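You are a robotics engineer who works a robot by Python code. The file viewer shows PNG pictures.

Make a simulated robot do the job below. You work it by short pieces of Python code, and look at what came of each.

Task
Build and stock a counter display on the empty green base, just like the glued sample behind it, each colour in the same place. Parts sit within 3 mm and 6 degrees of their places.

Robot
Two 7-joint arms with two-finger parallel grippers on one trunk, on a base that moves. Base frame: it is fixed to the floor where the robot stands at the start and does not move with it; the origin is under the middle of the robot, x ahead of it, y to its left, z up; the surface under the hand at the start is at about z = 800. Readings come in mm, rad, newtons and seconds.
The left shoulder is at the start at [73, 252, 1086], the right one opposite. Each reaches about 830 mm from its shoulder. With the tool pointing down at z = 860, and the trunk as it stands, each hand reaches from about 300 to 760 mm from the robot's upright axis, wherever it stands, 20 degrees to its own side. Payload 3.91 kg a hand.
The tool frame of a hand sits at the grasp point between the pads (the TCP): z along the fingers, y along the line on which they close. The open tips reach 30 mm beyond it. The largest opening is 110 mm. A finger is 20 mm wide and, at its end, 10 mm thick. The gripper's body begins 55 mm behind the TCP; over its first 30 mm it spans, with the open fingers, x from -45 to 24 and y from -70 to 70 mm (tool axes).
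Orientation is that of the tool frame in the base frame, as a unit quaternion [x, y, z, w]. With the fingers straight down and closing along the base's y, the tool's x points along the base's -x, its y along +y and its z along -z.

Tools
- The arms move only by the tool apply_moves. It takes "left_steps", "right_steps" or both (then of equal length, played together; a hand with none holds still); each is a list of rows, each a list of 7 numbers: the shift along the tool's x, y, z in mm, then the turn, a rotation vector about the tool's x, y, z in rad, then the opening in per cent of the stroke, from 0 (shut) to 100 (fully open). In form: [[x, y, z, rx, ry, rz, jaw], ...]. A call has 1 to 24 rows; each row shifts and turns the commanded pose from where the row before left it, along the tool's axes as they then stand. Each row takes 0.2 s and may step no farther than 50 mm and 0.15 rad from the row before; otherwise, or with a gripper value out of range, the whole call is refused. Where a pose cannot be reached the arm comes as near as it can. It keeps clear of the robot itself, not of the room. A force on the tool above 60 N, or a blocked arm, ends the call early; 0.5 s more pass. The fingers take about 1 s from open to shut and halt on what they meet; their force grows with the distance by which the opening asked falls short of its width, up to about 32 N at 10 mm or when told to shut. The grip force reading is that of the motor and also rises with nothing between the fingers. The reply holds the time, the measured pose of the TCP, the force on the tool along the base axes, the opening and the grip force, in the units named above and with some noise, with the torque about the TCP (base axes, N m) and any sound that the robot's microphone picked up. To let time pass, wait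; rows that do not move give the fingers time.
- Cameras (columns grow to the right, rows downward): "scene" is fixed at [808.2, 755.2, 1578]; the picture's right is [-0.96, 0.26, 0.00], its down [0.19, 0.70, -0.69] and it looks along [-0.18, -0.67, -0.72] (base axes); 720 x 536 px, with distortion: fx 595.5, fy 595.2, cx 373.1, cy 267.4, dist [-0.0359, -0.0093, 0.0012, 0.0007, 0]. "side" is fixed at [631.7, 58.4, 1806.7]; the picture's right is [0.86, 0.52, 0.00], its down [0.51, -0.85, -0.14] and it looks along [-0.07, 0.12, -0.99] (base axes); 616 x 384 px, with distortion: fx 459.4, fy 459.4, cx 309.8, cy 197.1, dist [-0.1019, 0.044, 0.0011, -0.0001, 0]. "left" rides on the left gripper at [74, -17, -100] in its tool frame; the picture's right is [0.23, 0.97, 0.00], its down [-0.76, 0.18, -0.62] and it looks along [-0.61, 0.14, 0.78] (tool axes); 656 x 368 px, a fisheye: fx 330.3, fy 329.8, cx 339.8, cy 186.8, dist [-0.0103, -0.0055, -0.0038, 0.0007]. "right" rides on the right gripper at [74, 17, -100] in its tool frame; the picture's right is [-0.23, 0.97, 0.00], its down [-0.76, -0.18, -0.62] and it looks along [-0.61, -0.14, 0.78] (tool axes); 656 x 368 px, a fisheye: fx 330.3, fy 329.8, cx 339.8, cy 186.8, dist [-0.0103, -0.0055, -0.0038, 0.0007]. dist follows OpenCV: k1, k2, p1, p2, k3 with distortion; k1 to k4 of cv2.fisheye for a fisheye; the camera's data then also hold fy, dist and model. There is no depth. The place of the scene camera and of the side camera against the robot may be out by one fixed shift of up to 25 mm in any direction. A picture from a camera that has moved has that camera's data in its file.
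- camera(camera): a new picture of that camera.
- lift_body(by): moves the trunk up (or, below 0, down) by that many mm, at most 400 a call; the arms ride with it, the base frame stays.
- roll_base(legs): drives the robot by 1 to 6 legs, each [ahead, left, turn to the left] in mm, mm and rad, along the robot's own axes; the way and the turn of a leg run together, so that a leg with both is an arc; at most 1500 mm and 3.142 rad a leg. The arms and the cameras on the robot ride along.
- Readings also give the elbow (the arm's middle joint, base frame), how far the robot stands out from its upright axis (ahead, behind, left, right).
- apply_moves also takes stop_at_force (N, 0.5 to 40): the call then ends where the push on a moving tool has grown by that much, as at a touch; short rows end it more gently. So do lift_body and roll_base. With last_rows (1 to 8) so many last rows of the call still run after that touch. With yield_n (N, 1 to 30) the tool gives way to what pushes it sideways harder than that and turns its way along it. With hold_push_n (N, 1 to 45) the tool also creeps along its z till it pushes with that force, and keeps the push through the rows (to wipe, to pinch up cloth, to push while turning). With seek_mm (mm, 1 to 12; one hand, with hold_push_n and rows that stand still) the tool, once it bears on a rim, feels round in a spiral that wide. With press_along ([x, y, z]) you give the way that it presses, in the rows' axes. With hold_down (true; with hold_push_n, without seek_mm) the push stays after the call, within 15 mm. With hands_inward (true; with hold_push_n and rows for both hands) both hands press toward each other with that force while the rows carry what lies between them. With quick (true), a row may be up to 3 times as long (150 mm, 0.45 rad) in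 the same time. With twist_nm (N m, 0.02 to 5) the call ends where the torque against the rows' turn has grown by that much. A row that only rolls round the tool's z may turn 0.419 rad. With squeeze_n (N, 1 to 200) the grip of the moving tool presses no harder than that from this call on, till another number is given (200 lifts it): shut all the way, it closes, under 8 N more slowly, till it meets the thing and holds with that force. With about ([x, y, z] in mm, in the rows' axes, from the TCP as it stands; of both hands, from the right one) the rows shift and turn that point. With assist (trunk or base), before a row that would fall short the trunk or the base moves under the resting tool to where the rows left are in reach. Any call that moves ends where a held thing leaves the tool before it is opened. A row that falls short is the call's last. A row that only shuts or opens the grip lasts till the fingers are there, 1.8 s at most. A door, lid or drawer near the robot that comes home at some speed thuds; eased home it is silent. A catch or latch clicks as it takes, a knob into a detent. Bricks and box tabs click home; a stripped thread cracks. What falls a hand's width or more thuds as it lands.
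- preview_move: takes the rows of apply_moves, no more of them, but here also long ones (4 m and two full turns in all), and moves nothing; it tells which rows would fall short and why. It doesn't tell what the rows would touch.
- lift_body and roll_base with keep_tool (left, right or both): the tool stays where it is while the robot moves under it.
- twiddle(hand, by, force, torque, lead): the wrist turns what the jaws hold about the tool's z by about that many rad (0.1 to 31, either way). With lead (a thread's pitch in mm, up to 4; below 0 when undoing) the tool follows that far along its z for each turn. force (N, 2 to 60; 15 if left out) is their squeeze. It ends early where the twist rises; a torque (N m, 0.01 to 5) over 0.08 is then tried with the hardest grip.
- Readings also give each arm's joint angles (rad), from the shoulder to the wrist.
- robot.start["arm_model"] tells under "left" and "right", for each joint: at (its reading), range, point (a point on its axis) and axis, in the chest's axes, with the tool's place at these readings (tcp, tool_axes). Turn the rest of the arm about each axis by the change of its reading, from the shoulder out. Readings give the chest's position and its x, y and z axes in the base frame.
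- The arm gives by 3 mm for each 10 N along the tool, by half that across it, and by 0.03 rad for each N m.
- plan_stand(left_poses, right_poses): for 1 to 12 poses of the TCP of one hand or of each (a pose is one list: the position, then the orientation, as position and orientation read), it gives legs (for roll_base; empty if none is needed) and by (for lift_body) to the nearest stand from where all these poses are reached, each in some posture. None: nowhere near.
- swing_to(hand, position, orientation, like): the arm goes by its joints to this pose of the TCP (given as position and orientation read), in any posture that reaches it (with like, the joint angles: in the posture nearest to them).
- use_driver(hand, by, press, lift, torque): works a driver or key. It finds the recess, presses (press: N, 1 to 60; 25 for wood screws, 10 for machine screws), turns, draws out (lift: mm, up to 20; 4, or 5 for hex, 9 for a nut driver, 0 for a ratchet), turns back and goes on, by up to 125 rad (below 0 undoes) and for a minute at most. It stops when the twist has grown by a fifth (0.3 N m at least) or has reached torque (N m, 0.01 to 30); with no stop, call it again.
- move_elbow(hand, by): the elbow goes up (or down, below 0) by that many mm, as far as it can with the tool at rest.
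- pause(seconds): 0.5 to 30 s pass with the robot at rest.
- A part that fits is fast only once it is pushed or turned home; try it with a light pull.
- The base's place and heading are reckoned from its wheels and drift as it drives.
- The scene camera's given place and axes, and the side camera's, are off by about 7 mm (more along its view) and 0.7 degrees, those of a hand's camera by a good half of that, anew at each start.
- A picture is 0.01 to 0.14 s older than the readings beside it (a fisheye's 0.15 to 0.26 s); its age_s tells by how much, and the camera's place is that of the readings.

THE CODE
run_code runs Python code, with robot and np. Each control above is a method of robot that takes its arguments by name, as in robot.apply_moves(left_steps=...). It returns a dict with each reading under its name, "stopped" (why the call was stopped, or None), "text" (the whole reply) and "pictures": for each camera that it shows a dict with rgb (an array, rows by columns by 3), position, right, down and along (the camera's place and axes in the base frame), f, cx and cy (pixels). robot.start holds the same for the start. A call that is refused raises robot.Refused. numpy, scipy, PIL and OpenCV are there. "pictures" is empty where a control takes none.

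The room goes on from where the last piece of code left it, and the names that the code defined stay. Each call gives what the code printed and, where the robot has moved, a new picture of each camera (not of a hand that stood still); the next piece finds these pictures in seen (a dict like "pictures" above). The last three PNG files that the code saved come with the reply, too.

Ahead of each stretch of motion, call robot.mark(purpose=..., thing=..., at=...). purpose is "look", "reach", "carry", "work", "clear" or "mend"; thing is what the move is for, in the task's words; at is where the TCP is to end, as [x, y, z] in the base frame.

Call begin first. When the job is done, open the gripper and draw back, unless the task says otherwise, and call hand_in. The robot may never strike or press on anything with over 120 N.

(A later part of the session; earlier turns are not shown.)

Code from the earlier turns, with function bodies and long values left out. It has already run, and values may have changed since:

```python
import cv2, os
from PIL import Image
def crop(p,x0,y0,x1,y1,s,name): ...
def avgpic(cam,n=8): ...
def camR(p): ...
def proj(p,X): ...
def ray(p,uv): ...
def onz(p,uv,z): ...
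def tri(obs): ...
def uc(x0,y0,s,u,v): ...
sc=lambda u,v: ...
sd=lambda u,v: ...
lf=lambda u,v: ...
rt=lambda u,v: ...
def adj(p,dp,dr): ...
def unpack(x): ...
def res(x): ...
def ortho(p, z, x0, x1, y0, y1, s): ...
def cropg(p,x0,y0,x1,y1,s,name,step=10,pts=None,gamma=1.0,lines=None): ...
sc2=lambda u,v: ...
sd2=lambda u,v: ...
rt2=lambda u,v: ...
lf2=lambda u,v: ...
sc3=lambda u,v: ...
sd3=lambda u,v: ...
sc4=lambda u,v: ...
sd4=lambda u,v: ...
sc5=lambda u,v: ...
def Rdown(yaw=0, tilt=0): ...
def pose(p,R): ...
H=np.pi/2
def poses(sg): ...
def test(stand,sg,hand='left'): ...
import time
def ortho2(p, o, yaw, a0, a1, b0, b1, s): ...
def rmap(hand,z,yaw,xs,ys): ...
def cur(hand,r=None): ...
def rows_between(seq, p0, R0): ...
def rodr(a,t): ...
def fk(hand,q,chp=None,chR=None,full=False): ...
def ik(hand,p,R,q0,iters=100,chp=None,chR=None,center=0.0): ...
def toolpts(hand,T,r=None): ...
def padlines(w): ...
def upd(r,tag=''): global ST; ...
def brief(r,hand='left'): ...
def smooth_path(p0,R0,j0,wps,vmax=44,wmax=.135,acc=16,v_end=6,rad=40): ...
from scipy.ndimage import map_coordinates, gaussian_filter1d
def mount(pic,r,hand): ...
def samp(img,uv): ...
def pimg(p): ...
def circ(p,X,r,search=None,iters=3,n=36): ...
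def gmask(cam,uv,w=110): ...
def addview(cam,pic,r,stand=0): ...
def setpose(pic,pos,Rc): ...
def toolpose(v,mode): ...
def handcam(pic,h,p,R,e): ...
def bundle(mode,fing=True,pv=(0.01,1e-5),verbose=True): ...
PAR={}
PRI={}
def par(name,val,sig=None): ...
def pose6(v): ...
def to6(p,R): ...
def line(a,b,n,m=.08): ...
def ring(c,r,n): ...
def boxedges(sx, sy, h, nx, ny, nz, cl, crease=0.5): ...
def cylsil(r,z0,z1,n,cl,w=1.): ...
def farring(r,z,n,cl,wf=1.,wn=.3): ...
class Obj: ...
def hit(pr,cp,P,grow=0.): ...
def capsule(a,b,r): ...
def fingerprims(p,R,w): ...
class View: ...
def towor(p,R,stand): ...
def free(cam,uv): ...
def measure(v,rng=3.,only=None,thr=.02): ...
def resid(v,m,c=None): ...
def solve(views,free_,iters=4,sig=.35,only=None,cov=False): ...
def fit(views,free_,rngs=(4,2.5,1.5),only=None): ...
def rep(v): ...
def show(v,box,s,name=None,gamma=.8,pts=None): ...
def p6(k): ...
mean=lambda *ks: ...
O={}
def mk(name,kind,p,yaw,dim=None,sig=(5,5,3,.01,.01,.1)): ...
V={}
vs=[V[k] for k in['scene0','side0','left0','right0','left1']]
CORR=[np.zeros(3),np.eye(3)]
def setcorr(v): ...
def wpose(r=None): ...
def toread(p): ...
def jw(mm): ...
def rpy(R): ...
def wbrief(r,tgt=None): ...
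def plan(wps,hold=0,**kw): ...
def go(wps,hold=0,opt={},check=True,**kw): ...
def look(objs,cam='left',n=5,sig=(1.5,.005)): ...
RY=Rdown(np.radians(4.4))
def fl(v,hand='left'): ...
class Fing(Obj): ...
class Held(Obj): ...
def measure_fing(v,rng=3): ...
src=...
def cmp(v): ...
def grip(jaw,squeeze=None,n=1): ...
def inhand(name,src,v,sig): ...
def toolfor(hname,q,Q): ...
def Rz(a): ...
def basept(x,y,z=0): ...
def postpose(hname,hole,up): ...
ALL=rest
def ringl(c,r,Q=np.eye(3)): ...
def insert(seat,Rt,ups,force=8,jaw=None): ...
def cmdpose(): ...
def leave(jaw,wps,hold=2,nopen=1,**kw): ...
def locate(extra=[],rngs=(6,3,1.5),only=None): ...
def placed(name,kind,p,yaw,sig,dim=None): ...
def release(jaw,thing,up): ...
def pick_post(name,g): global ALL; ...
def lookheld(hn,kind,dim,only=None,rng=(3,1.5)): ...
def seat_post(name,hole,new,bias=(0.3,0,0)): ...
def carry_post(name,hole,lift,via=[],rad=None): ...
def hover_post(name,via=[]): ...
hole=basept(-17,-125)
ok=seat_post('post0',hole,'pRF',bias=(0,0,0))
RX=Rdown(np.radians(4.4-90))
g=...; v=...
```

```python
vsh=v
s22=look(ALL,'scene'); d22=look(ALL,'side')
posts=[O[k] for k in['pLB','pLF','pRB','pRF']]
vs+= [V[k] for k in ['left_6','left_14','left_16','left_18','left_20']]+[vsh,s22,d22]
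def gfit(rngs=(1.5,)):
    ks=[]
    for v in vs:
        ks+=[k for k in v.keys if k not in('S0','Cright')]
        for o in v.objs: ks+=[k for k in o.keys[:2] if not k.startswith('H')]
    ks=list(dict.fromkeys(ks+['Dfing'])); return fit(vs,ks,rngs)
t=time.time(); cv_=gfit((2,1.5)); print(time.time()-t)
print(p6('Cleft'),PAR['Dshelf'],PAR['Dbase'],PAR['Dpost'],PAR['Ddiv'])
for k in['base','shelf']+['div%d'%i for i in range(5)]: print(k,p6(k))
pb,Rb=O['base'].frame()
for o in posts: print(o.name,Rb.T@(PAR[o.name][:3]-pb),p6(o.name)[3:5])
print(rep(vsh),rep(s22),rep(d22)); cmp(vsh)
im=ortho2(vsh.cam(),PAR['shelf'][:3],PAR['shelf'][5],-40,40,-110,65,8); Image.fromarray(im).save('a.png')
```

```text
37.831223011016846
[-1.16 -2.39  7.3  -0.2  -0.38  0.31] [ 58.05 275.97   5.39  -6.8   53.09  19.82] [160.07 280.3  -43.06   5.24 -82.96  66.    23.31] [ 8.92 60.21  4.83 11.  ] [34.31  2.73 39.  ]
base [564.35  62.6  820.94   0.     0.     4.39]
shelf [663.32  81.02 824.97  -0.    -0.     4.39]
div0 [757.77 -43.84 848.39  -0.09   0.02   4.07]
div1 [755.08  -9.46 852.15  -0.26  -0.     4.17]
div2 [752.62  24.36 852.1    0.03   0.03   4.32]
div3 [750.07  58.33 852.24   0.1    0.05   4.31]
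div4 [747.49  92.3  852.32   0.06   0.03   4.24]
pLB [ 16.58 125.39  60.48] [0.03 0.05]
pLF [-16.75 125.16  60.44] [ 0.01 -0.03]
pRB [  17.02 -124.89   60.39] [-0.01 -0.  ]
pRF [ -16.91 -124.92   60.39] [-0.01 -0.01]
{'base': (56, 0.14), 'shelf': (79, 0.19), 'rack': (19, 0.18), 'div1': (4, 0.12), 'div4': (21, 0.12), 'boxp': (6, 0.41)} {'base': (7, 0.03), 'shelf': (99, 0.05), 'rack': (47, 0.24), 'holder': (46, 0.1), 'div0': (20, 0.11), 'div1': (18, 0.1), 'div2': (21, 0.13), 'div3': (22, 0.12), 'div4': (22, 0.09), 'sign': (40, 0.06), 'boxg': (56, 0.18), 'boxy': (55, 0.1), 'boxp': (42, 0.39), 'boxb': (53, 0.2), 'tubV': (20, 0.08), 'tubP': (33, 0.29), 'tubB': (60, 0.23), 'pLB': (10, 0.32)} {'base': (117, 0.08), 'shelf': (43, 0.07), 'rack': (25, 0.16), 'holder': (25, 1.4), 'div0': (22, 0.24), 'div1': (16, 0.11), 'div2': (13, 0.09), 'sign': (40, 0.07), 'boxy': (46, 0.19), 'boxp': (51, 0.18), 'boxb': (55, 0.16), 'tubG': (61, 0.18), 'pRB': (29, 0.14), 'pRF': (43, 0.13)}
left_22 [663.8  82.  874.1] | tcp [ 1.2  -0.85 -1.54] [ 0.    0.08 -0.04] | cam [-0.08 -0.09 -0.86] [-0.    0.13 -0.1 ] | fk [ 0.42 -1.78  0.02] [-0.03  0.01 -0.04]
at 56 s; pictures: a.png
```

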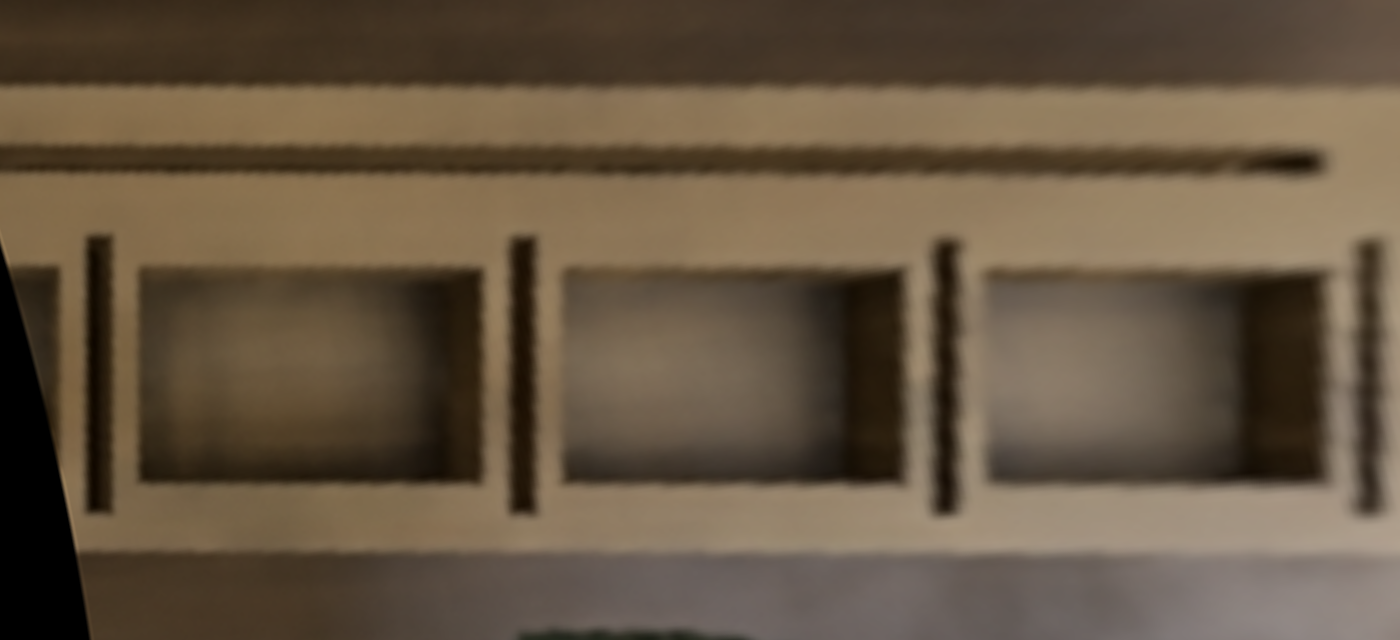

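```python
src=src.replace("""            o.append((*line([D[5],-100,0],[D[5],100,0],24),1.,2))
""","""            o.append((*line([D[5],-100,0],[D[5],100,0],24),1.,2))
            near=1. if np.linalg.norm(cl)<330 else 0.
            for i in range(4):
                yc=(i-1.5)*D[4]
                for t in(1,-1):
                    o.append((*line([D[3]+t*D[6]/2,yc-19,0],[D[3]+t*D[6]/2,yc+19,0],6),near*.7,0))
                    o.append((*line([D[3]-12,yc+t*D[7]/2,0],[D[3]+12,yc+t*D[7]/2,0],5),near*.7,0))
""")
ns={}; exec(src,globals(),ns); Obj.curves=ns['Obj'].curves
par('Dshelf',[58.03,276,5.39,-6.9,53.05,19.9,27,43],[.3,.3,.2,.2,.1,.2,.3,.3])
fit([vsh],['V'+vsh.name],(1.5,1.5),only=[O['shelf'],O['base']]); setcorr(vsh); cmp(vsh); print(rep(vsh))
g=np.r_[PAR['shelf'][:2],836.5]; RX=Rdown(PAR['shelf'][5]-H)
r=go([(g,RX,jw(72))],hold=3,opt=dict(stop_at_force=10) if False else {})
v=locate(only=[O['shelf'],O['base'],O['rack']]); print('off',v.tool()[0]-g,rpy(v.tool()[1]),rep(v))
```

```text
left_22 [663.8  82.2 874.3] | tcp [ 1.17 -0.69 -1.39] [0.04 0.06 0.  ] | cam [-0.11  0.07 -0.71] [ 0.03  0.11 -0.06] | fk [ 0.39 -1.62  0.16] [ 0.   -0.01 -0.  ]
{'rack': (19, 0.27), 'div1': (4, 0.26), 'div4': (21, 0.39), 'boxp': (6, 0.7), 'base': (56, 0.12), 'shelf': (148, 0.25)}
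t=57.1 W=[665.47  79.46 834.85] rpy=[ -0.06  -0.12 -85.54] F=[0.4, -0.1, -0.3] M=[-0.04, 0.03, 0.04] w=71.7 g=0.0 stop=None ['left_mean force: [-0.05, -0.06, -0.48]', "left joints allow a turn about the tool's z of: [2.793, -3.142]"]
   miss [ 2.15 -1.55 -1.65] [-0.13  0.05  0.07] q [2.0, 0.443, -1.609, 1.717, 1.463, -1.499, -0.215]
left_25 [663.7  80.4 835.8] | tcp [-0.65  0.26 -0.44] [0.02 0.08 0.07] | cam [-0.15  1.13  0.17] [ 0.02  0.01 -0.02] | fk [-0.2  -1.27 -0.99] [0.01 0.12 0.1 ]
off [ 0.33 -0.61 -0.7 ] [ -0.09  -0.14 -85.47] {'base': (31, 0.13), 'shelf': (116, 0.27), 'rack': (16, 0.09)}
at 57 s; pictures: scene, left, side
```

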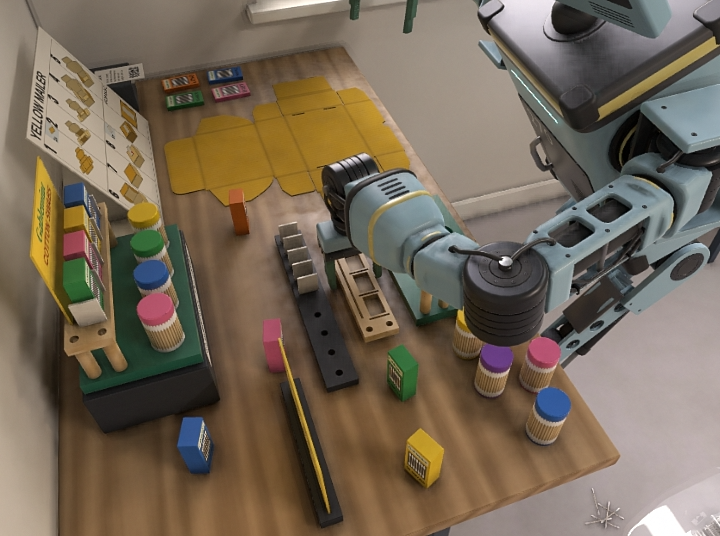

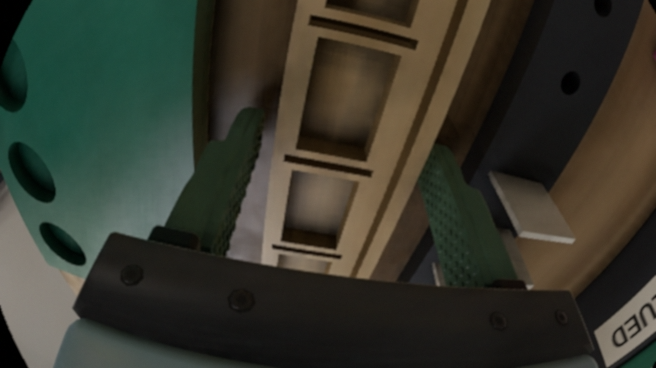

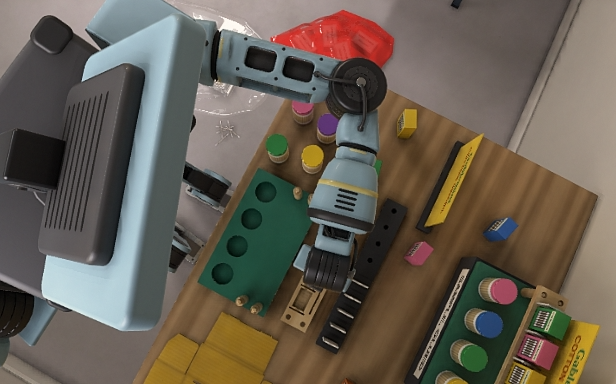

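```python
r=grip(0,n=3); assert 54<r['left_grip_width']<60
rest=[o for o in ALL if o.name!='shelf']
v=look(ALL); fit([v],['V'+v.name],(4,2,1.5),only=[O['base'],O['rack'],O['shelf']]); cmp(v)
h=inhand('Hshelf',O['shelf'],v,(1,.5,.5,.01,.01,.01)); print('in hand',p6('Hshelf'))
v.objs=rest+[h]; v.meas.pop('shelf'); fit([v],['Hshelf'],(3,1.5),only=[h]); print('in hand',p6('Hshelf'),rep(v)); ALL=rest; setcorr(v)
def shelfpose(up): pb,Rb=O['base'].frame(); return toolfor('Hshelf',pb+[0,0,77+up],Rb)
tg,Rt=shelfpose(18); p0,R0=wpose()
robot.mark(purpose='carry',thing='shelf',at=toread(shelfpose(0)[0]))
r=go([(p0+[0,0,112],R0,0),(np.r_[tg[:2],p0[2]+112],Rt,0),(tg,Rt,0)],hold=3,rad=[30,18],vmax=36,acc=12)
```

```text
t=58.1 W=[662.85  79.6  834.8 ] rpy=[  0.09   0.34 -85.47] F=[-0.8, -0.2, 0.1] M=[-0.05, -0.06, -0.01] w=57.3 g=32.3 stop=None ['left_mean force: [0.17, -0.23, 0.0]', "left joints allow a turn about the tool's z of: [2.793, -3.142]"]
left_26 [663.3  80.2 836. ] | tcp [-0.23  0.9   0.73] [0.07 0.04 0.14] | cam [-1.02  0.18  1.3 ] [ 0.12 -0.12  0.04] | fk [-0.37 -0.75 -1.06] [0.17 0.03 0.07]
in hand [ -0.69   0.08 -11.01  -0.14  -0.39  89.8 ]
in hand [ -0.76   0.02 -10.86  -0.25  -0.37  89.76] {'base': (33, 0.22), 'rack': (14, 0.21), 'Hshelf': (101, 0.27)}
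t=60.6 W=[562.92  62.97 928.78] rpy=[  0.14   0.39 -85.41] F=[-0.2, 0.9, -0.1] M=[0.02, 0.0, -0.02] w=57.3 g=32.7 stop=None ['left_mean force: [0.07, -0.18, -0.94]', "left joints allow a turn about the tool's z of: [2.967, -2.793]"]
   miss [-1.42  1.2   1.99] [ 0.01  0.11 -0.05] q [2.15, 0.452, -1.504, 2.066, 1.642, -1.632, 0.124]
at 61 s; pictures: scene, left, side
```

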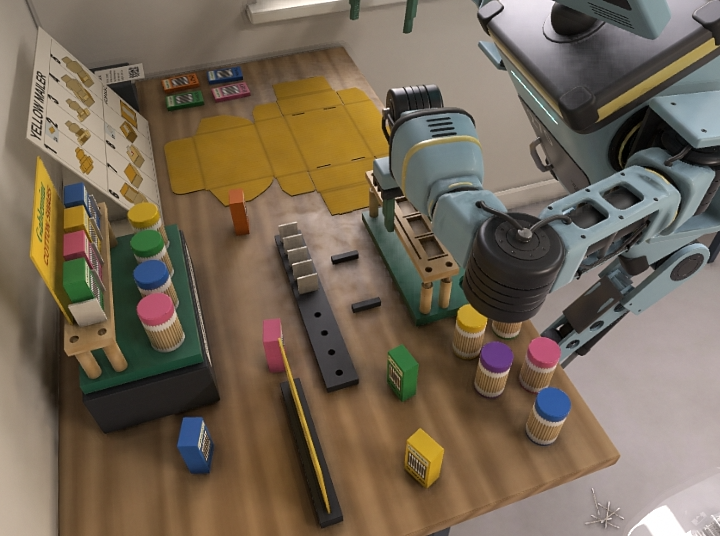

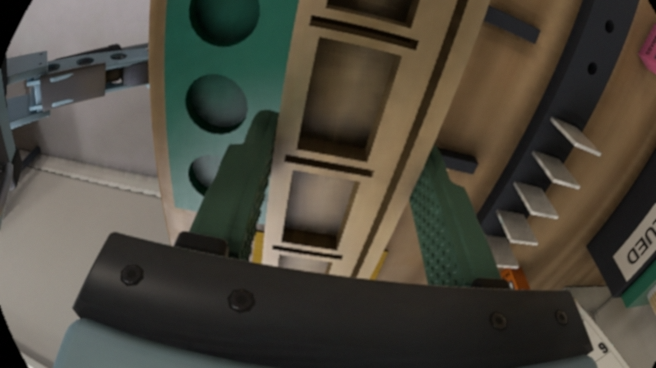

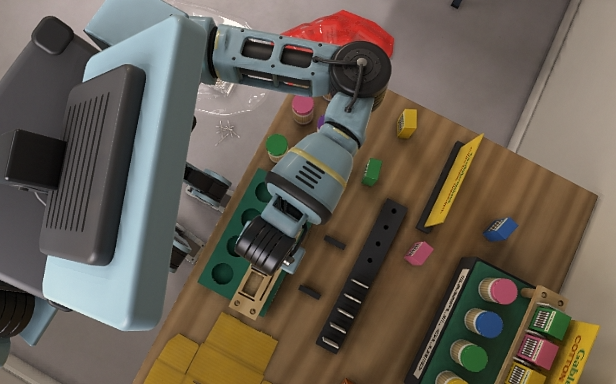

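```python
def polyview(v,polys):
    """replace the coarse arm mask of a fixed view by hand-drawn free regions"""
    m=np.zeros(v.pic['rgb'].shape[:2],np.uint8)
    for P_ in polys: cv2.fillPoly(m,[np.array(P_,np.int32)],1)
    v.robprims=lambda:[]; v.mask=m
_measure=measure
def measure(v,rng=3.,only=None,thr=.02):
    _measure(v,rng,only,thr)
    if hasattr(v,'mask'):
        for k,m in list(v.meas.items()):
            ok=v.mask[np.round(m[2][:,1]).astype(int).clip(0,v.mask.shape[0]-1),np.round(m[2][:,0]).astype(int).clip(0,v.mask.shape[1]-1)]>0
            if ok.sum()<4: v.meas.pop(k)
            else: v.meas[k]=(m[0],m[1][ok],m[2][ok],m[3][ok],m[4][ok])
v,h=lookheld('Hshelf','shelf','shelf',only=[o for o in ALL if o.name[:3] in('bas','rac','div')])
def holes_off(h):
    q,Q=h.frame(); pb,Rb=O['base'].frame()
    print('centre',Rb.T@(q-pb),'yaw',np.degrees(to6(q,Rb.T@Q)[3:]))
    for a,b in[(17,125),(-17,125),(17,-125),(-17,-125)]: print('  ',a,b,Rb.T@(q+Q@[a,b,-17]-pb)-[a,b,71.3])
holes_off(h)
s_=look(ALL+[h],'scene'); d_=look(ALL+[h],'side')
polyview(s_,[[(398,200),(420,215),(440,250),(460,270),(462,330),(400,330),(380,240),(392,235)],[(355,165),(376,165),(381,200),(384,235),(355,235)]])
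polyview(d_,[[(195,262),(238,258),(275,282),(290,285),(270,330),(195,310)]])
fit([v,s_,d_],['Hshelf','V'+v.name],(2,1.5),only=[h]+[o for o in ALL if o.name[:3] in('bas','rac','div')]); holes_off(h); print(p6('Hshelf'),rep(s_),rep(d_)); cmp(v)
a=show(s_,(350,160,480,330),6); b=show(d_,(190,230,310,330),6); b=np.pad(b,((0,a.shape[0]-b.shape[0]),(0,0),(0,0))); Image.fromarray(np.hstack([a,b])).save('a.png')
show(v,(100,0,656,290),2.5,'b.png');
```

```text
left_27 [563.8  61.9 928. ] | tcp [ 0.61 -0.19 -0.06] [-0.06  0.02  0.05] | cam [-0.29  1.26  0.14] [ 0.01 -0.06 -0.01] | fk [-0.04 -0.68  0.49] [0.02 0.01 0.  ]
in hand [ -0.73   0.01 -10.87  -0.2   -0.38  89.76] {'base': (44, 0.12), 'rack': (26, 0.1), 'div1': (7, 0.3), 'div2': (23, 0.13), 'div3': (24, 0.09), 'div4': (23, 0.13), 'Hshelf': (101, 0.3)}
centre [-0.6   0.11 96.18] yaw [-0.12  0.05 -0.12]
   17 125 [-0.35  0.04  7.6 ]
   -17 125 [-0.35  0.11  7.63]
   17 -125 [-0.88  0.04  8.13]
   -17 -125 [-0.88  0.12  8.16]
centre [-0.23 -0.05 96.34] yaw [ 0.04  0.2  -0.01]
   17 125 [-0.26 -0.04  8.08]
   -17 125 [-0.26 -0.03  8.2 ]
   17 -125 [-0.32 -0.04  7.89]
   -17 -125 [-0.32 -0.03  8.01]
[ -0.73   0.04 -10.86  -0.24  -0.28  89.88] {'base': (25, 0.08), 'Hshelf': (90, 0.07)} {'base': (34, 0.09), 'Hshelf': (57, 0.11)}
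left_27 [564.1  61.7 928.1] | tcp [ 0.99 -0.33  0.1 ] [0.   0.13 0.05] | cam [0.09 1.11 0.29] [ 0.07  0.05 -0.02] | fk [ 0.34 -0.83  0.65] [ 0.08  0.12 -0.  ]
at 61 s; pictures: a.png, b.png
```

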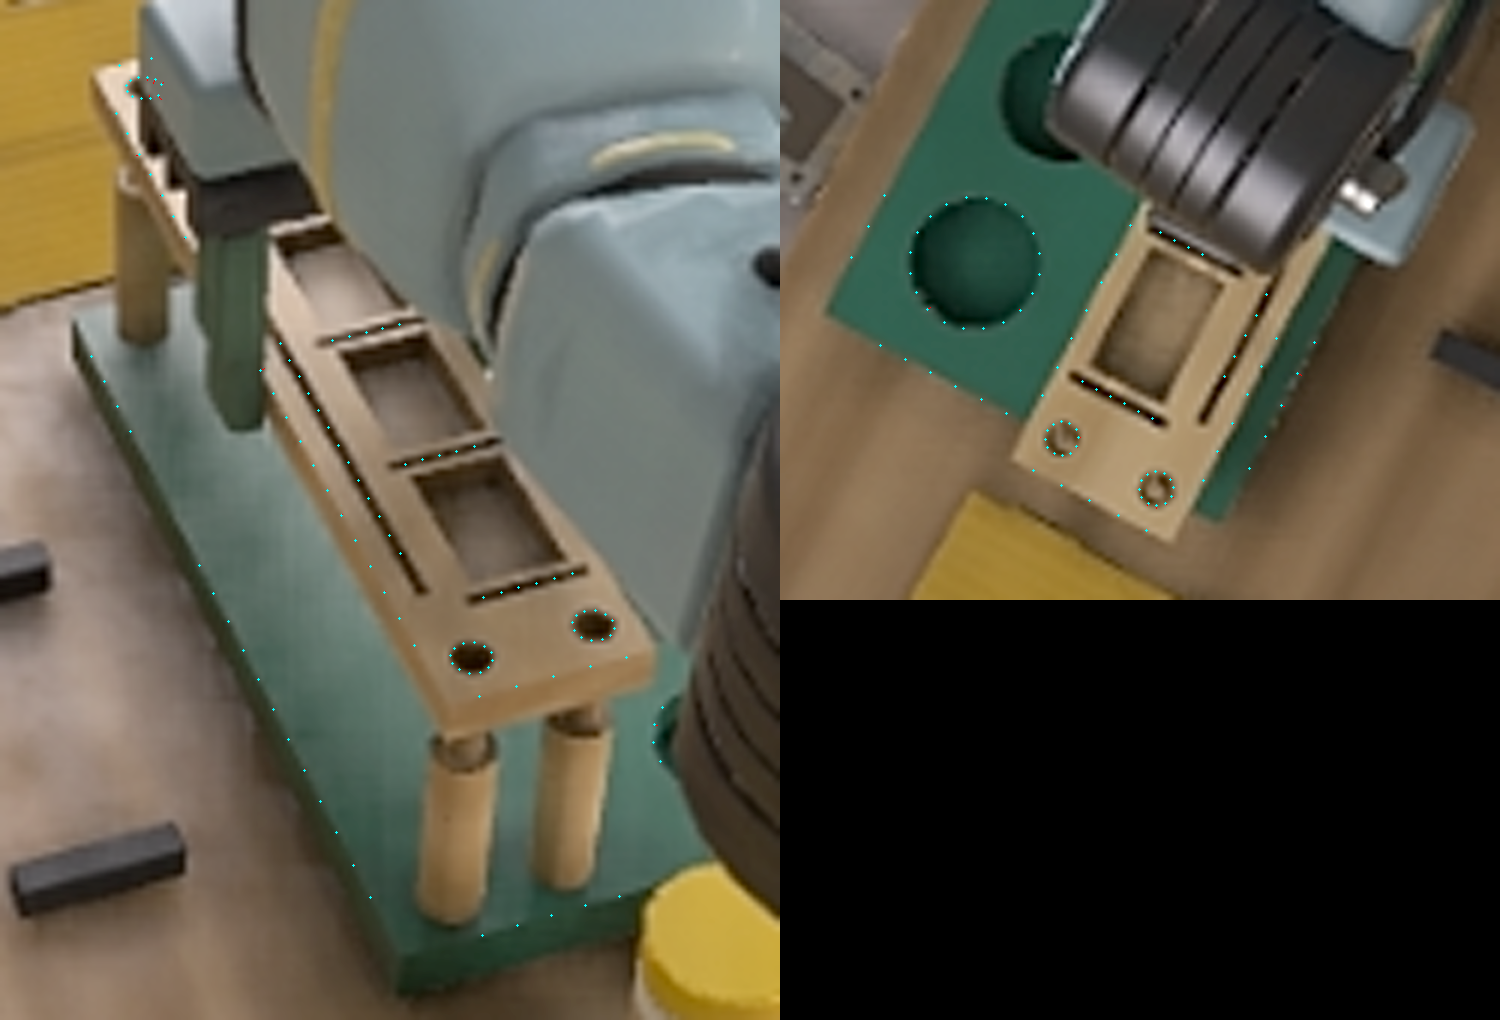

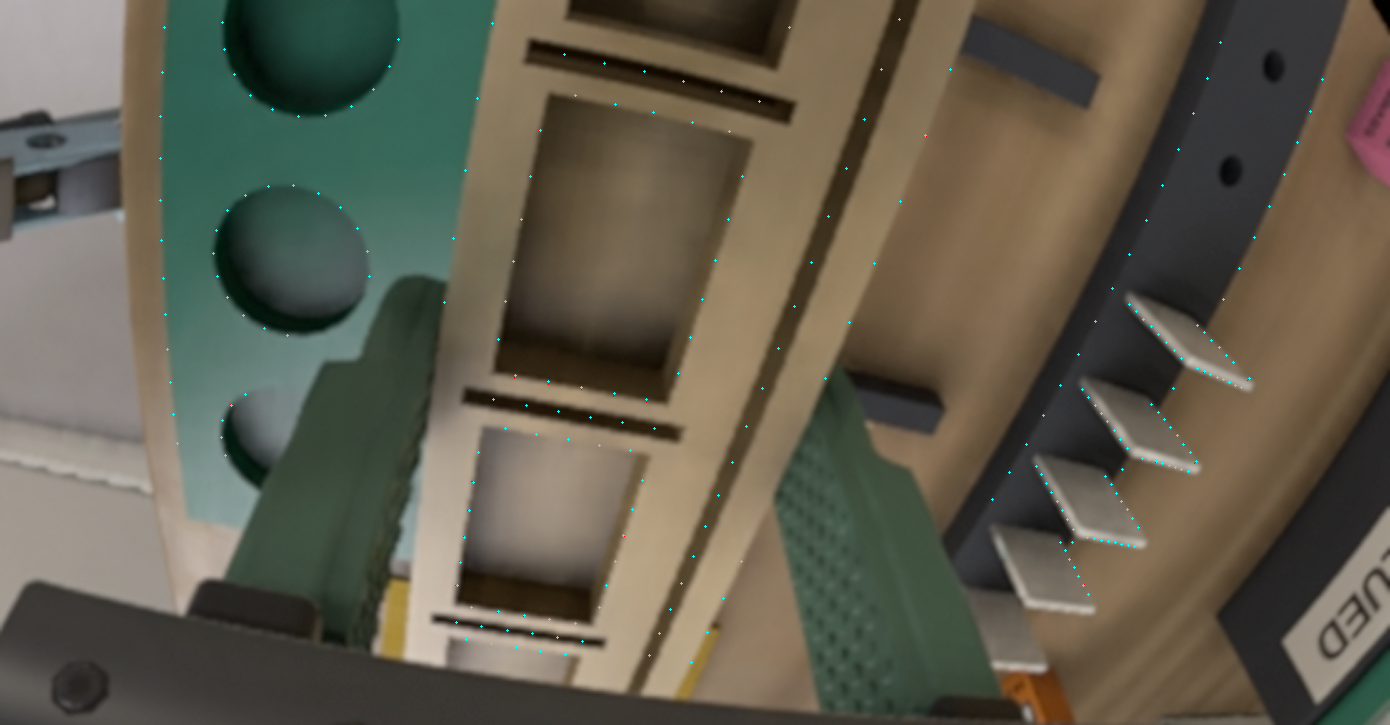

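```python
setcorr(v); p0,R0=wpose(); seat=p0+[0.3,0,-19.3]
r=insert(seat,R0,[17,14,11,8,5,2,-1,-3,-4,-4,-4],force=12)
v,h=lookheld('Hshelf','shelf','shelf',only=[o for o in ALL if o.name[:3] in('bas','rac','div')]); holes_off(h)
s_=look(ALL,'scene'); cropg(s_.cam(),350,160,480,330,6,'a.png');
```

```text
t=63.0 W=[564.53  63.04 907.14] rpy=[  0.2    0.32 -85.5 ] F=[-0.4, 2.0, 9.3] M=[0.02, 0.03, 0.01] w=57.3 g=31.7 stop=None ['left_mean force: [0.51, 1.49, 9.2]', "left joints allow a turn about the tool's z of: [2.967, -2.793]"]
   miss [ 0.1  1.3 -1.7] [ 0.01 -0.16 -0.  ] q [2.114, 0.454, -1.532, 2.072, 1.593, -1.611, 0.124]
left_30 [563.8  62.  907.9] | tcp [ 0.26 -1.33  0.86] [-0.09  0.15  0.05] | cam [-0.26  1.04  0.86] [-0.1  -0.04 -0.04] | fk [ 0.6  -1.13  0.91] [-0.12  0.    0.07]
in hand [ -0.68   0.03 -10.93  -0.2   -0.4   89.81] {'base': (40, 0.1), 'rack': (26, 0.12), 'div1': (8, 0.38), 'div2': (24, 0.16), 'div3': (23, 0.09), 'div4': (24, 0.12), 'Hshelf': (101, 0.3)}
centre [-0.52  0.21 76.04] yaw [-0.16  0.03 -0.08]
   17 125 [ -0.35   0.14 -12.62]
   -17 125 [ -0.35   0.19 -12.61]
   17 -125 [ -0.7    0.14 -11.92]
   -17 -125 [ -0.7    0.19 -11.9 ]
at 63 s; pictures: scene, left, side, a.png
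```

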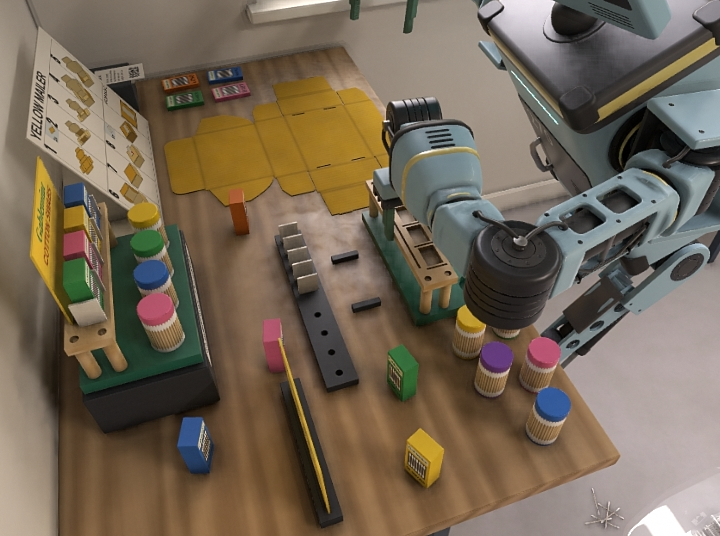

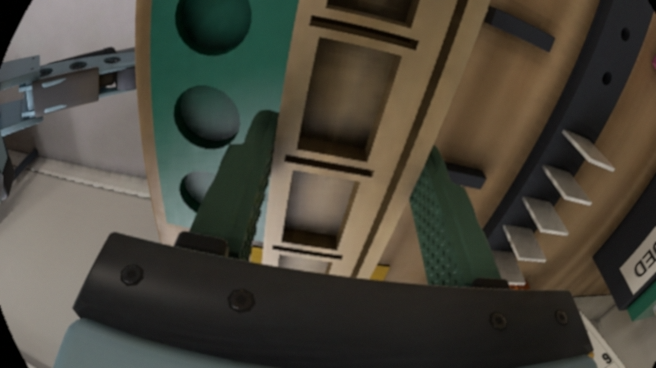

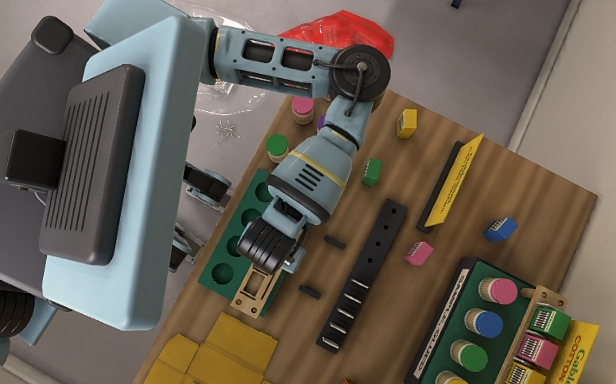

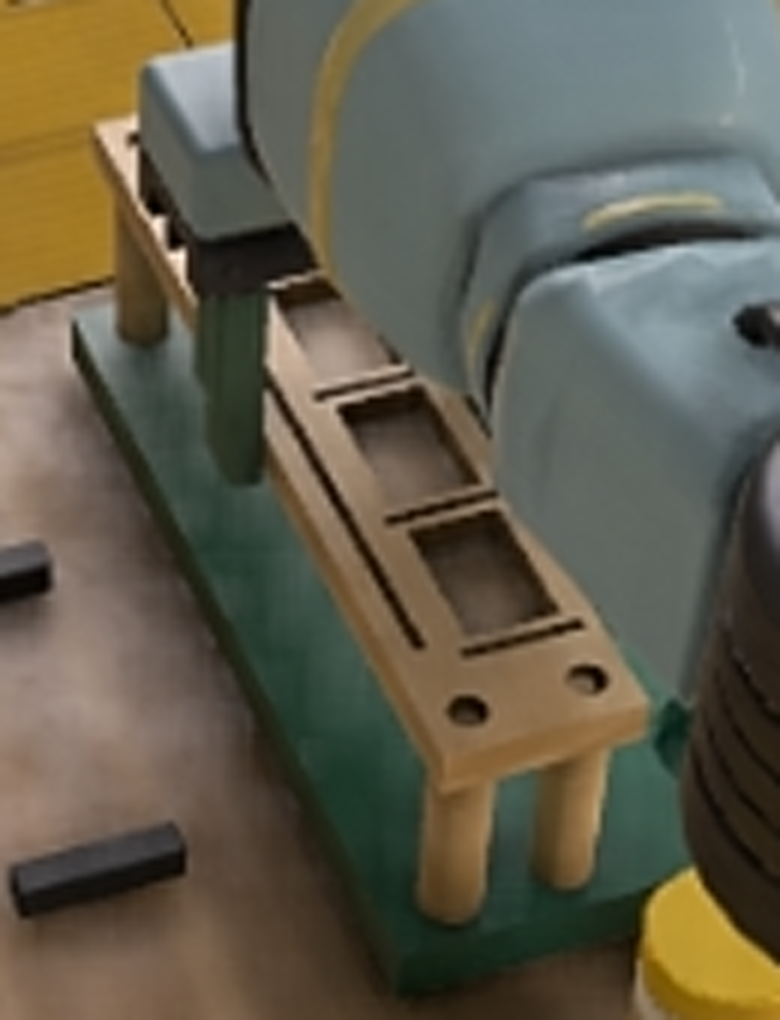

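```python
pb,Rb=O['base'].frame()
O['shelf2']=Obj('shelf2','shelf',[*(pb+[0,0,76.1]),0,0,PAR['base'][5]],(.5,.5,.4,.002,.002,.004)); ALL.append(O['shelf2'])
release(jw(72),'shelf',50)
PAR['div0'][2]=852.2
def divgrasp(name):
    q,Q=O[name].frame(); return np.r_[q[:2],858.0]
g=divgrasp('div4'); p0,R0=wpose()
robot.mark(purpose='reach',thing='divider',at=toread(g))
r=go([(p0+[0,0,58],RX,jw(72)),(g+[0,0,85],Rdown(np.radians(-3)),jw(18)),(g+[0,0,36],RY,jw(15))],hold=3,rad=[24,40])
v=locate(); print(rep(v)); print('off',v.tool()[0]-g,rpy(v.tool()[1]))
show(v,(100,0,500,200),3.5,'a.png');
```

```text
t=64.0 W=[563.91  61.95 907.9 ] rpy=[  0.01   0.24 -85.49] F=[0.0, 0.1, -0.3] M=[0.01, -0.01, 0.01] w=71.7 g=0.0 stop=None ['left_mean force: [0.06, 0.13, -0.26]', "left joints allow a turn about the tool's z of: [2.967, -2.793]"]
t=67.7 W=[746.64  88.24 893.1 ] rpy=[-0.19  0.05  4.34] F=[0.1, 0.2, 0.6] M=[-0.01, -0.01, 0.0] w=14.8 g=0.2 stop=None ['left_mean force: [0.04, 0.28, -0.42]', "left joints allow a turn about the tool's z of: [4.014, -1.92]"]
   miss [-0.85 -4.06 -0.9 ] [-0.2   0.04 -0.06] q [2.101, 0.351, -1.569, 1.365, 1.564, -1.566, 1.087]
left_32 [747.3  88.3 892.1] | tcp [ 0.92 -1.25 -0.11] [0.14 0.18 0.48] | cam [ 0.55 -2.68  1.88] [0.13 0.18 0.45] | fk [ 0.9  -3.71  2.47] [0.14 0.15 0.52]
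{'rack': (38, 0.54), 'holder': (16, 0.64), 'div0': (24, 0.39), 'div1': (17, 1.11), 'div2': (17, 0.36), 'div3': (19, 0.31), 'div4': (4, 1.18), 'sign': (4, 1.84), 'boxg': (4, 1.2), 'boxp': (6, 0.79)}
off [-0.19 -3.98 34.13] [0.03 0.06 4.76]
at 68 s; pictures: scene, left, side, a.png
```

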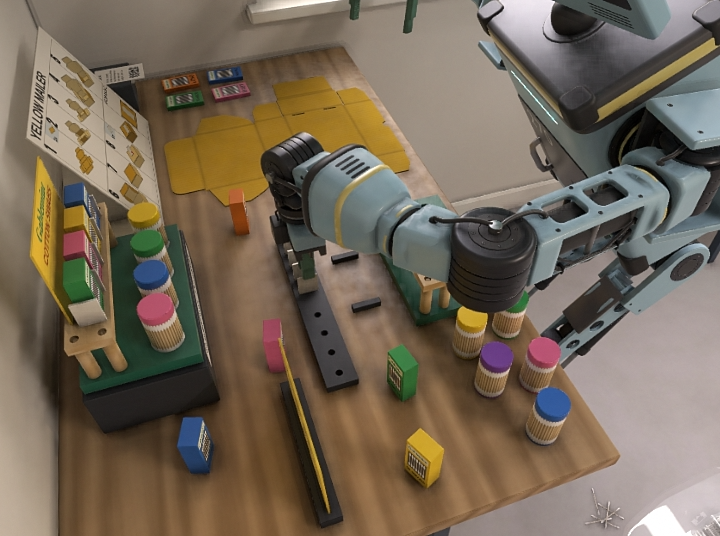

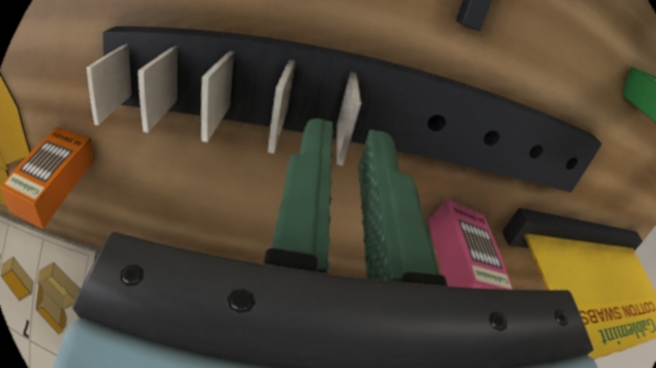

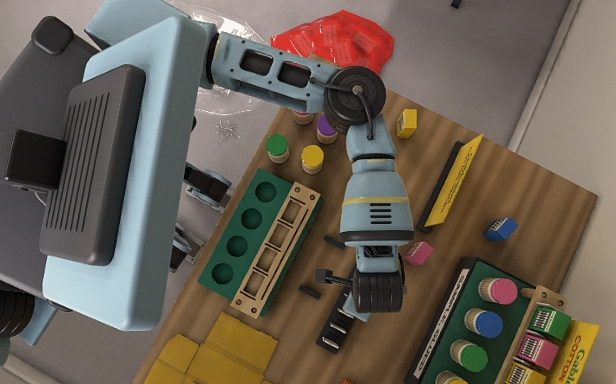

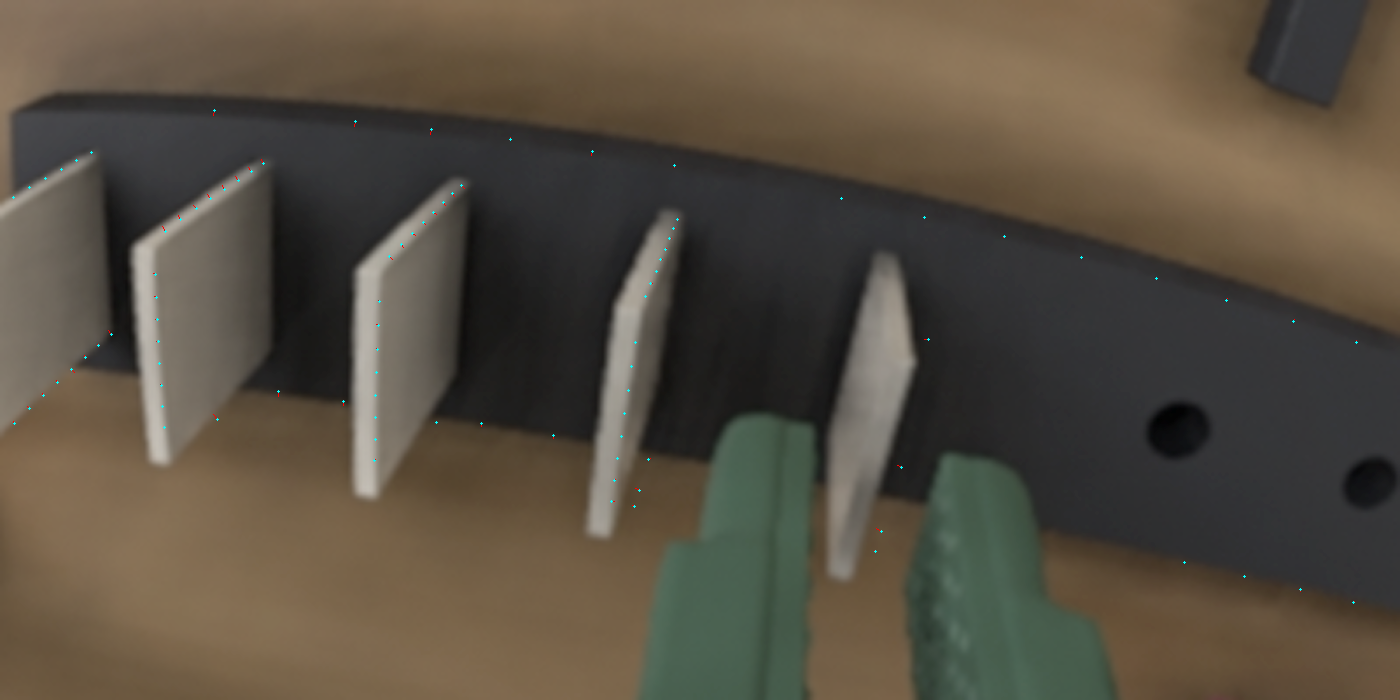

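```python
lib3=r'''
_curves=Obj.curves; _prims=Obj.prims
def curves2(s,cp):
    if s.kind not in('holes','thin'): return _curves(s,cp)
    p,R=s.frame(); cl=R.T@(cp-p); D=PAR['D'+s.dim]; o=[]
    if s.kind=='holes':
        for i in range(4): o.append((*ring([0,(i-1.5)*D[1],0],D[0],12),1.,1))
    else:  # thin plate, origin: middle of the top; D=(length x, thickness y, height); hidden parts are cut by the other solids
        a,b,h=D[0]/2,D[1]/2,D[2]; n1=int(np.clip(PRI['D'+s.dim][0][0]/3,8,30)); n2=int(np.clip(PRI['D'+s.dim][0][2]/3.5,8,24))
        px=np.linalg.norm(cl)/330; res=D[1]/px>3
        fx={t:t*cl[0]>a for t in(1,-1)}; fy={t:t*cl[1]>b for t in(1,-1)}
        for t in(1,-1):
            o.append((*line([-a,t*b,0],[a,t*b,0],n1),0 if fy[t] else 1.,0))
            o.append((*line([-a,t*b,-h],[a,t*b,-h],n1),1. if fy[t] else 0,0))
            o.append((*line([t*a,-b,0],[t*a,b,0],3,.35),(0 if fx[t] else 1.)*res,0))
            o.append((*line([t*a,-b,-h],[t*a,b,-h],3,.35),(1. if fx[t] else 0)*res,0))
            for u in(1,-1): o.append((*line([t*a,u*b,0],[t*a,u*b,-h],n2,.05),1. if fx[t]!=fy[u] else 0,0))
    P=np.concatenate([q[0] for q in o]);T=np.concatenate([q[1] for q in o])
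    W=np.concatenate([np.broadcast_to(q[2],len(q[0])) for q in o]).astype(float);K=np.concatenate([np.full(len(q[0]),q[3]) for q in o])
    return P@R.T+p,T@R.T,W,K
def prims2(s):
    if s.kind=='holes': return []
    if s.kind=='thin':
        p,R=s.frame(); D=PAR['D'+s.dim]; return [('b',p+R@[0,0,-D[2]/2],R,D[:3]/2)]
    return _prims(s)
Obj.curves=curves2; Obj.prims=prims2
def coarse(v,objs,span=(4.5,4.5,3.5),step=.6):
    c=v.cam(); cp=c['position']; rp=v.robprims(); pr=[(o,q) for o in v.objs for q in o.prims()]; Ps=[];Ts=[];Ws=[];Ks=[]
    for o in objs:
        P,T,W,K=o.curves(cp); ok=(W>0)&((P-cp)@c['along']>10)&free(v.c,proj(c,P))
        if not ok.any(): continue
        for q in rp: ok&=~hit(q,cp,P,2.5)
        for oo,q in pr: ok&=~hit(q,cp,P,-.6 if oo is o else .5)
        Ps.append(P[ok]);Ts.append(T[ok]);Ws.append(W[ok]);Ks.append(K[ok])
    P,T,W,K=map(np.concatenate,(Ps,Ts,Ws,Ks)); uv=proj(c,P); t=proj(c,P+T*.5)-uv; t/=np.linalg.norm(t,axis=1)[:,None]+1e-9; n=np.c_[-t[:,1],t[:,0]]
    ss=np.arange(-20,20.01,.5); pf=samp(v.lin,uv[:,None]+n[:,None]*ss[None,:,None])**.5
    g=np.linalg.norm(np.gradient(pf,axis=1),axis=2); g2=np.clip(gaussian_filter1d(pf.mean(2),4,axis=1,order=2),0,None)*10
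    g=np.sqrt(np.where((K==2)[:,None],g2,g))
    J=np.array([((proj(c,P-e)-uv)*n).sum(1) for e in np.eye(3)])
    G_=np.array(np.meshgrid(*[np.arange(-a,a+.01,step) for a in span],indexing='ij')).reshape(3,-1).T
    ix=np.clip(np.round((G_@J+20)*2).astype(int),0,len(ss)-1); sc=(g[np.arange(len(P))[None],ix]*W).sum(1)/W.sum()
    return G_[sc.argmax()]
def locate(only=None,span=(4.5,4.5,3.5),held=None):
    v=look(ALL); only=only or ALL
    if held: v.objs=ALL+[Held(*held,v)]
    d=coarse(v,only,span); PAR['V'+v.name][:3]+=d; PRI['V'+v.name]=(np.r_[PAR['V'+v.name][:3],0,-.002,0],np.array([2,2,2,.003,.003,.003]))
    fit([v],['V'+v.name],(3,2,1.5),only=only); setcorr(v); cmp(v); return v
'''
exec(lib3)
par('Dholes',[5.3,40],[.3,.1]); O['rh']=Obj('rh','holes',[*np.mean([PAR['post%d'%i][:2] for i in range(4)],0),PAR['rack'][2],0,0,PAR['rack'][5]],(.4,.4,.5,1e-4,1e-4,.002)); ALL.append(O['rh'])
par('Dthin',[34.3,2.75,48],[.5,.3,.01])
for i in range(5):
    old=O['div%d'%i]; ALL.remove(old); q=PAR[old.name].copy(); q[2]=852.2; q[3:5]=0; q[5]=PAR['rack'][5]
    O['d%d'%i]=Obj('d%d'%i,'thin',q,(.6,.8,.4,.02,.002,.006)); ALL.append(O['d%d'%i])
CORR[0][:]=[.5,0,-.5]; CORR[1]=np.eye(3)
DV=[O['d%d'%i] for i in range(5)]
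vd=v=locate(only=DV+[O['rh'],O['rack'],O['boxp']]); print(rep(v))
ex=[]
for k in ['scene0','side0','right0','left2','left_14','left_18','left_22','left_27']:
    w=V[k]; w.objs=[o for o in w.objs if not o.name.startswith('div')]+DV
    for i in range(5): w.meas.pop('div%d'%i,None)
    ex.append(w)
cv_=fit(ex+[v],[o.name for o in DV]+['Dthin','V'+v.name,'rh','Dholes'],(2,1.5),only=DV+[O['rh'],O['rack'],O['boxp']])
for o in DV: print(o.name,p6(o.name),cv_[o.name][:3])
print(PAR['Dthin'],PAR['Dholes'],p6('rh'),rep(v)); setcorr(v); cmp(v)
g=np.r_[PAR['d4'][:2],858.]; print('off',v.tool()[0]-g,rpy(v.tool()[1]))
show(v,(70,0,600,200),2.7,'a.png');
```

```text
left_33 [746.7  91.2 891.3] | tcp [ 0.32  1.62 -0.92] [-0.11 -0.1  -0.01] | cam [-0.06  0.19  1.07] [-0.12 -0.11 -0.04] | fk [ 0.3  -0.84  1.66] [-0.11 -0.13  0.04]
{'rack': (43, 0.2), 'boxp': (10, 0.09), 'rh': (48, 0.55), 'd0': (36, 0.16), 'd1': (35, 0.22), 'd2': (36, 0.14), 'd3': (34, 0.13), 'd4': (19, 0.29)}
d0 [757.6  -43.48 852.08  -0.11   0.     4.35] [0.11 0.17 0.18]
d1 [755.01  -9.41 852.11   0.07   0.01   4.32] [0.1  0.14 0.17]
d2 [752.52  24.42 852.04   0.13   0.01   4.35] [0.1  0.11 0.17]
d3 [749.98  58.36 852.08   0.1    0.01   4.29] [0.1  0.09 0.16]
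d4 [747.45  92.35 852.18  -0.01  -0.01   4.32] [0.1  0.06 0.16]
[34.04  2.93 48.  ] [ 5.73 40.  ] [738.74 207.   814.09  -0.    -0.     4.37] {'rack': (42, 0.22), 'boxp': (10, 0.1), 'rh': (48, 0.06), 'd0': (36, 0.06), 'd1': (35, 0.12), 'd2': (36, 0.09), 'd3': (34, 0.12), 'd4': (19, 0.06)}
left_33 [746.7  91.2 891.2] | tcp [ 0.28  1.59 -1.07] [-0.05 -0.14 -0.01] | cam [-0.1   0.16  0.92] [-0.05 -0.14 -0.03] | fk [ 0.26 -0.87  1.51] [-0.04 -0.17  0.04]
off [-0.8  -1.19 33.18] [-0.18 -0.25  4.28]
at 68 s; pictures: a.png
```

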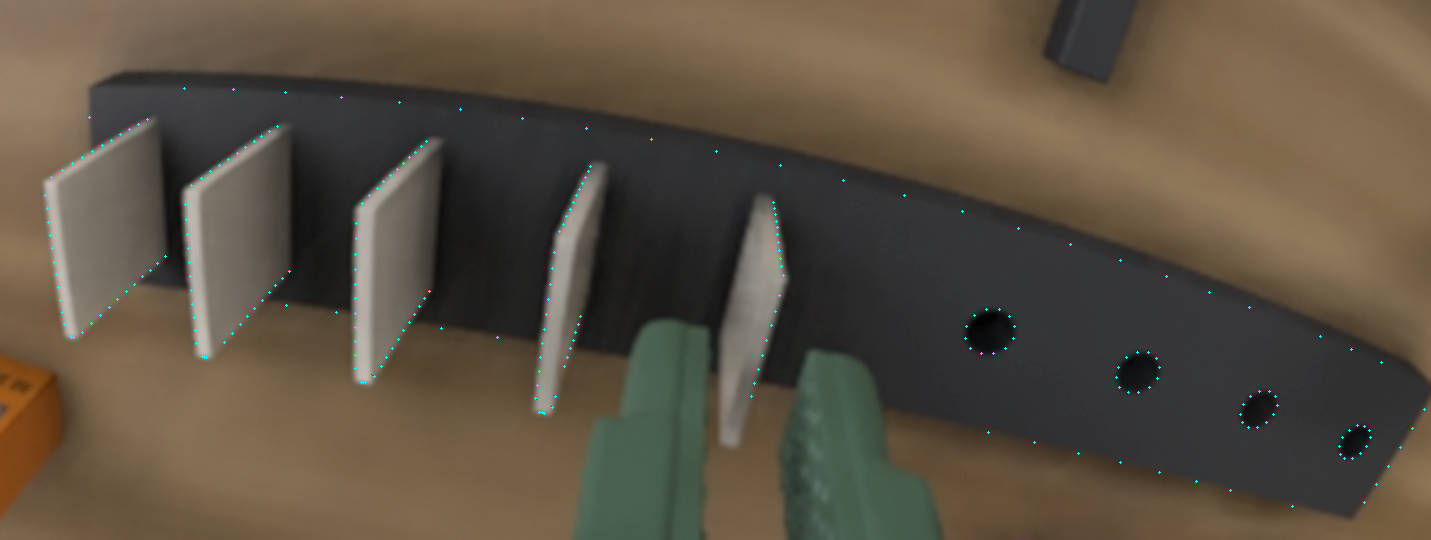

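```python
def pick_div(name,g):
    global ALL
    go([(g+[0,0,24],RY,jw(15)),(g,RY,jw(15))],hold=1,rad=8)
    r=grip(0,n=3); assert r['left_grip_width']<4.5
    rest=[o for o in ALL if o.name!=name]
    v=locate(only=[o for o in rest if o.name in('rh','rack','boxp') or o.kind=='thin'])
    hn='H'+name; h=inhand(hn,O[name],v,(.4,1,.3,.01,.005,.01)); print('in hand',p6(hn))
    PAR[hn][[1,3,5]]=[0,0,0]; PRI[hn]=(PAR[hn].copy(),np.array([.4,.2,.25,.003,.004,.003]))
    v.objs=rest+[h]; fit([v],[hn],(2.5,1.5),only=[h]); print('in hand',p6(hn),rep(v)); ALL=rest; return v
v=pick_div('d4',g)
show(v,(250,60,450,260),5,'a.png');
```

```text
t=68.7 W=[745.95  93.26 857.18] rpy=[0.07 0.2  4.28] F=[-0.9, 0.7, -0.5] M=[-0.03, 0.0, 0.01] w=14.8 g=0.0 stop=None ["left joints allow a turn about the tool's z of: [4.014, -1.92]"]
   miss [-1.51  0.91 -0.82] [ 0.06  0.21 -0.12] q [2.07, 0.347, -1.613, 1.356, 1.55, -1.511, 1.082]
t=69.7 W=[745.95  93.36 857.18] rpy=[0.08 0.32 4.62] F=[-0.5, -0.2, 0.3] M=[-0.01, -0.02, 0.01] w=1.9 g=32.0 stop=None ['left_mean force: [0.22, 0.1, -0.16]', "left joints allow a turn about the tool's z of: [4.014, -1.92]"]
left_34 [745.9  92.2 857.8] | tcp [ 0.27  0.47 -0.46] [-0.1  -0.23 -0.15] | cam [-1.76  0.21 -0.79] [-0.01 -0.14 -0.09] | fk [ 1.49 -0.48  0.86] [-0.03 -0.18 -0.08]
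in hand [ 1.54 -0.01 -5.6  -0.02 -0.24 -0.17]
in hand [ 1.56 -0.01 -5.6  -0.01 -0.25  0.  ] {'rack': (42, 0.3), 'rh': (48, 0.06), 'd0': (34, 0.07), 'd1': (36, 0.1), 'd2': (35, 0.09), 'd3': (34, 0.15), 'Hd4': (10, 0.06)}
at 70 s; pictures: scene, left, side, a.png
```

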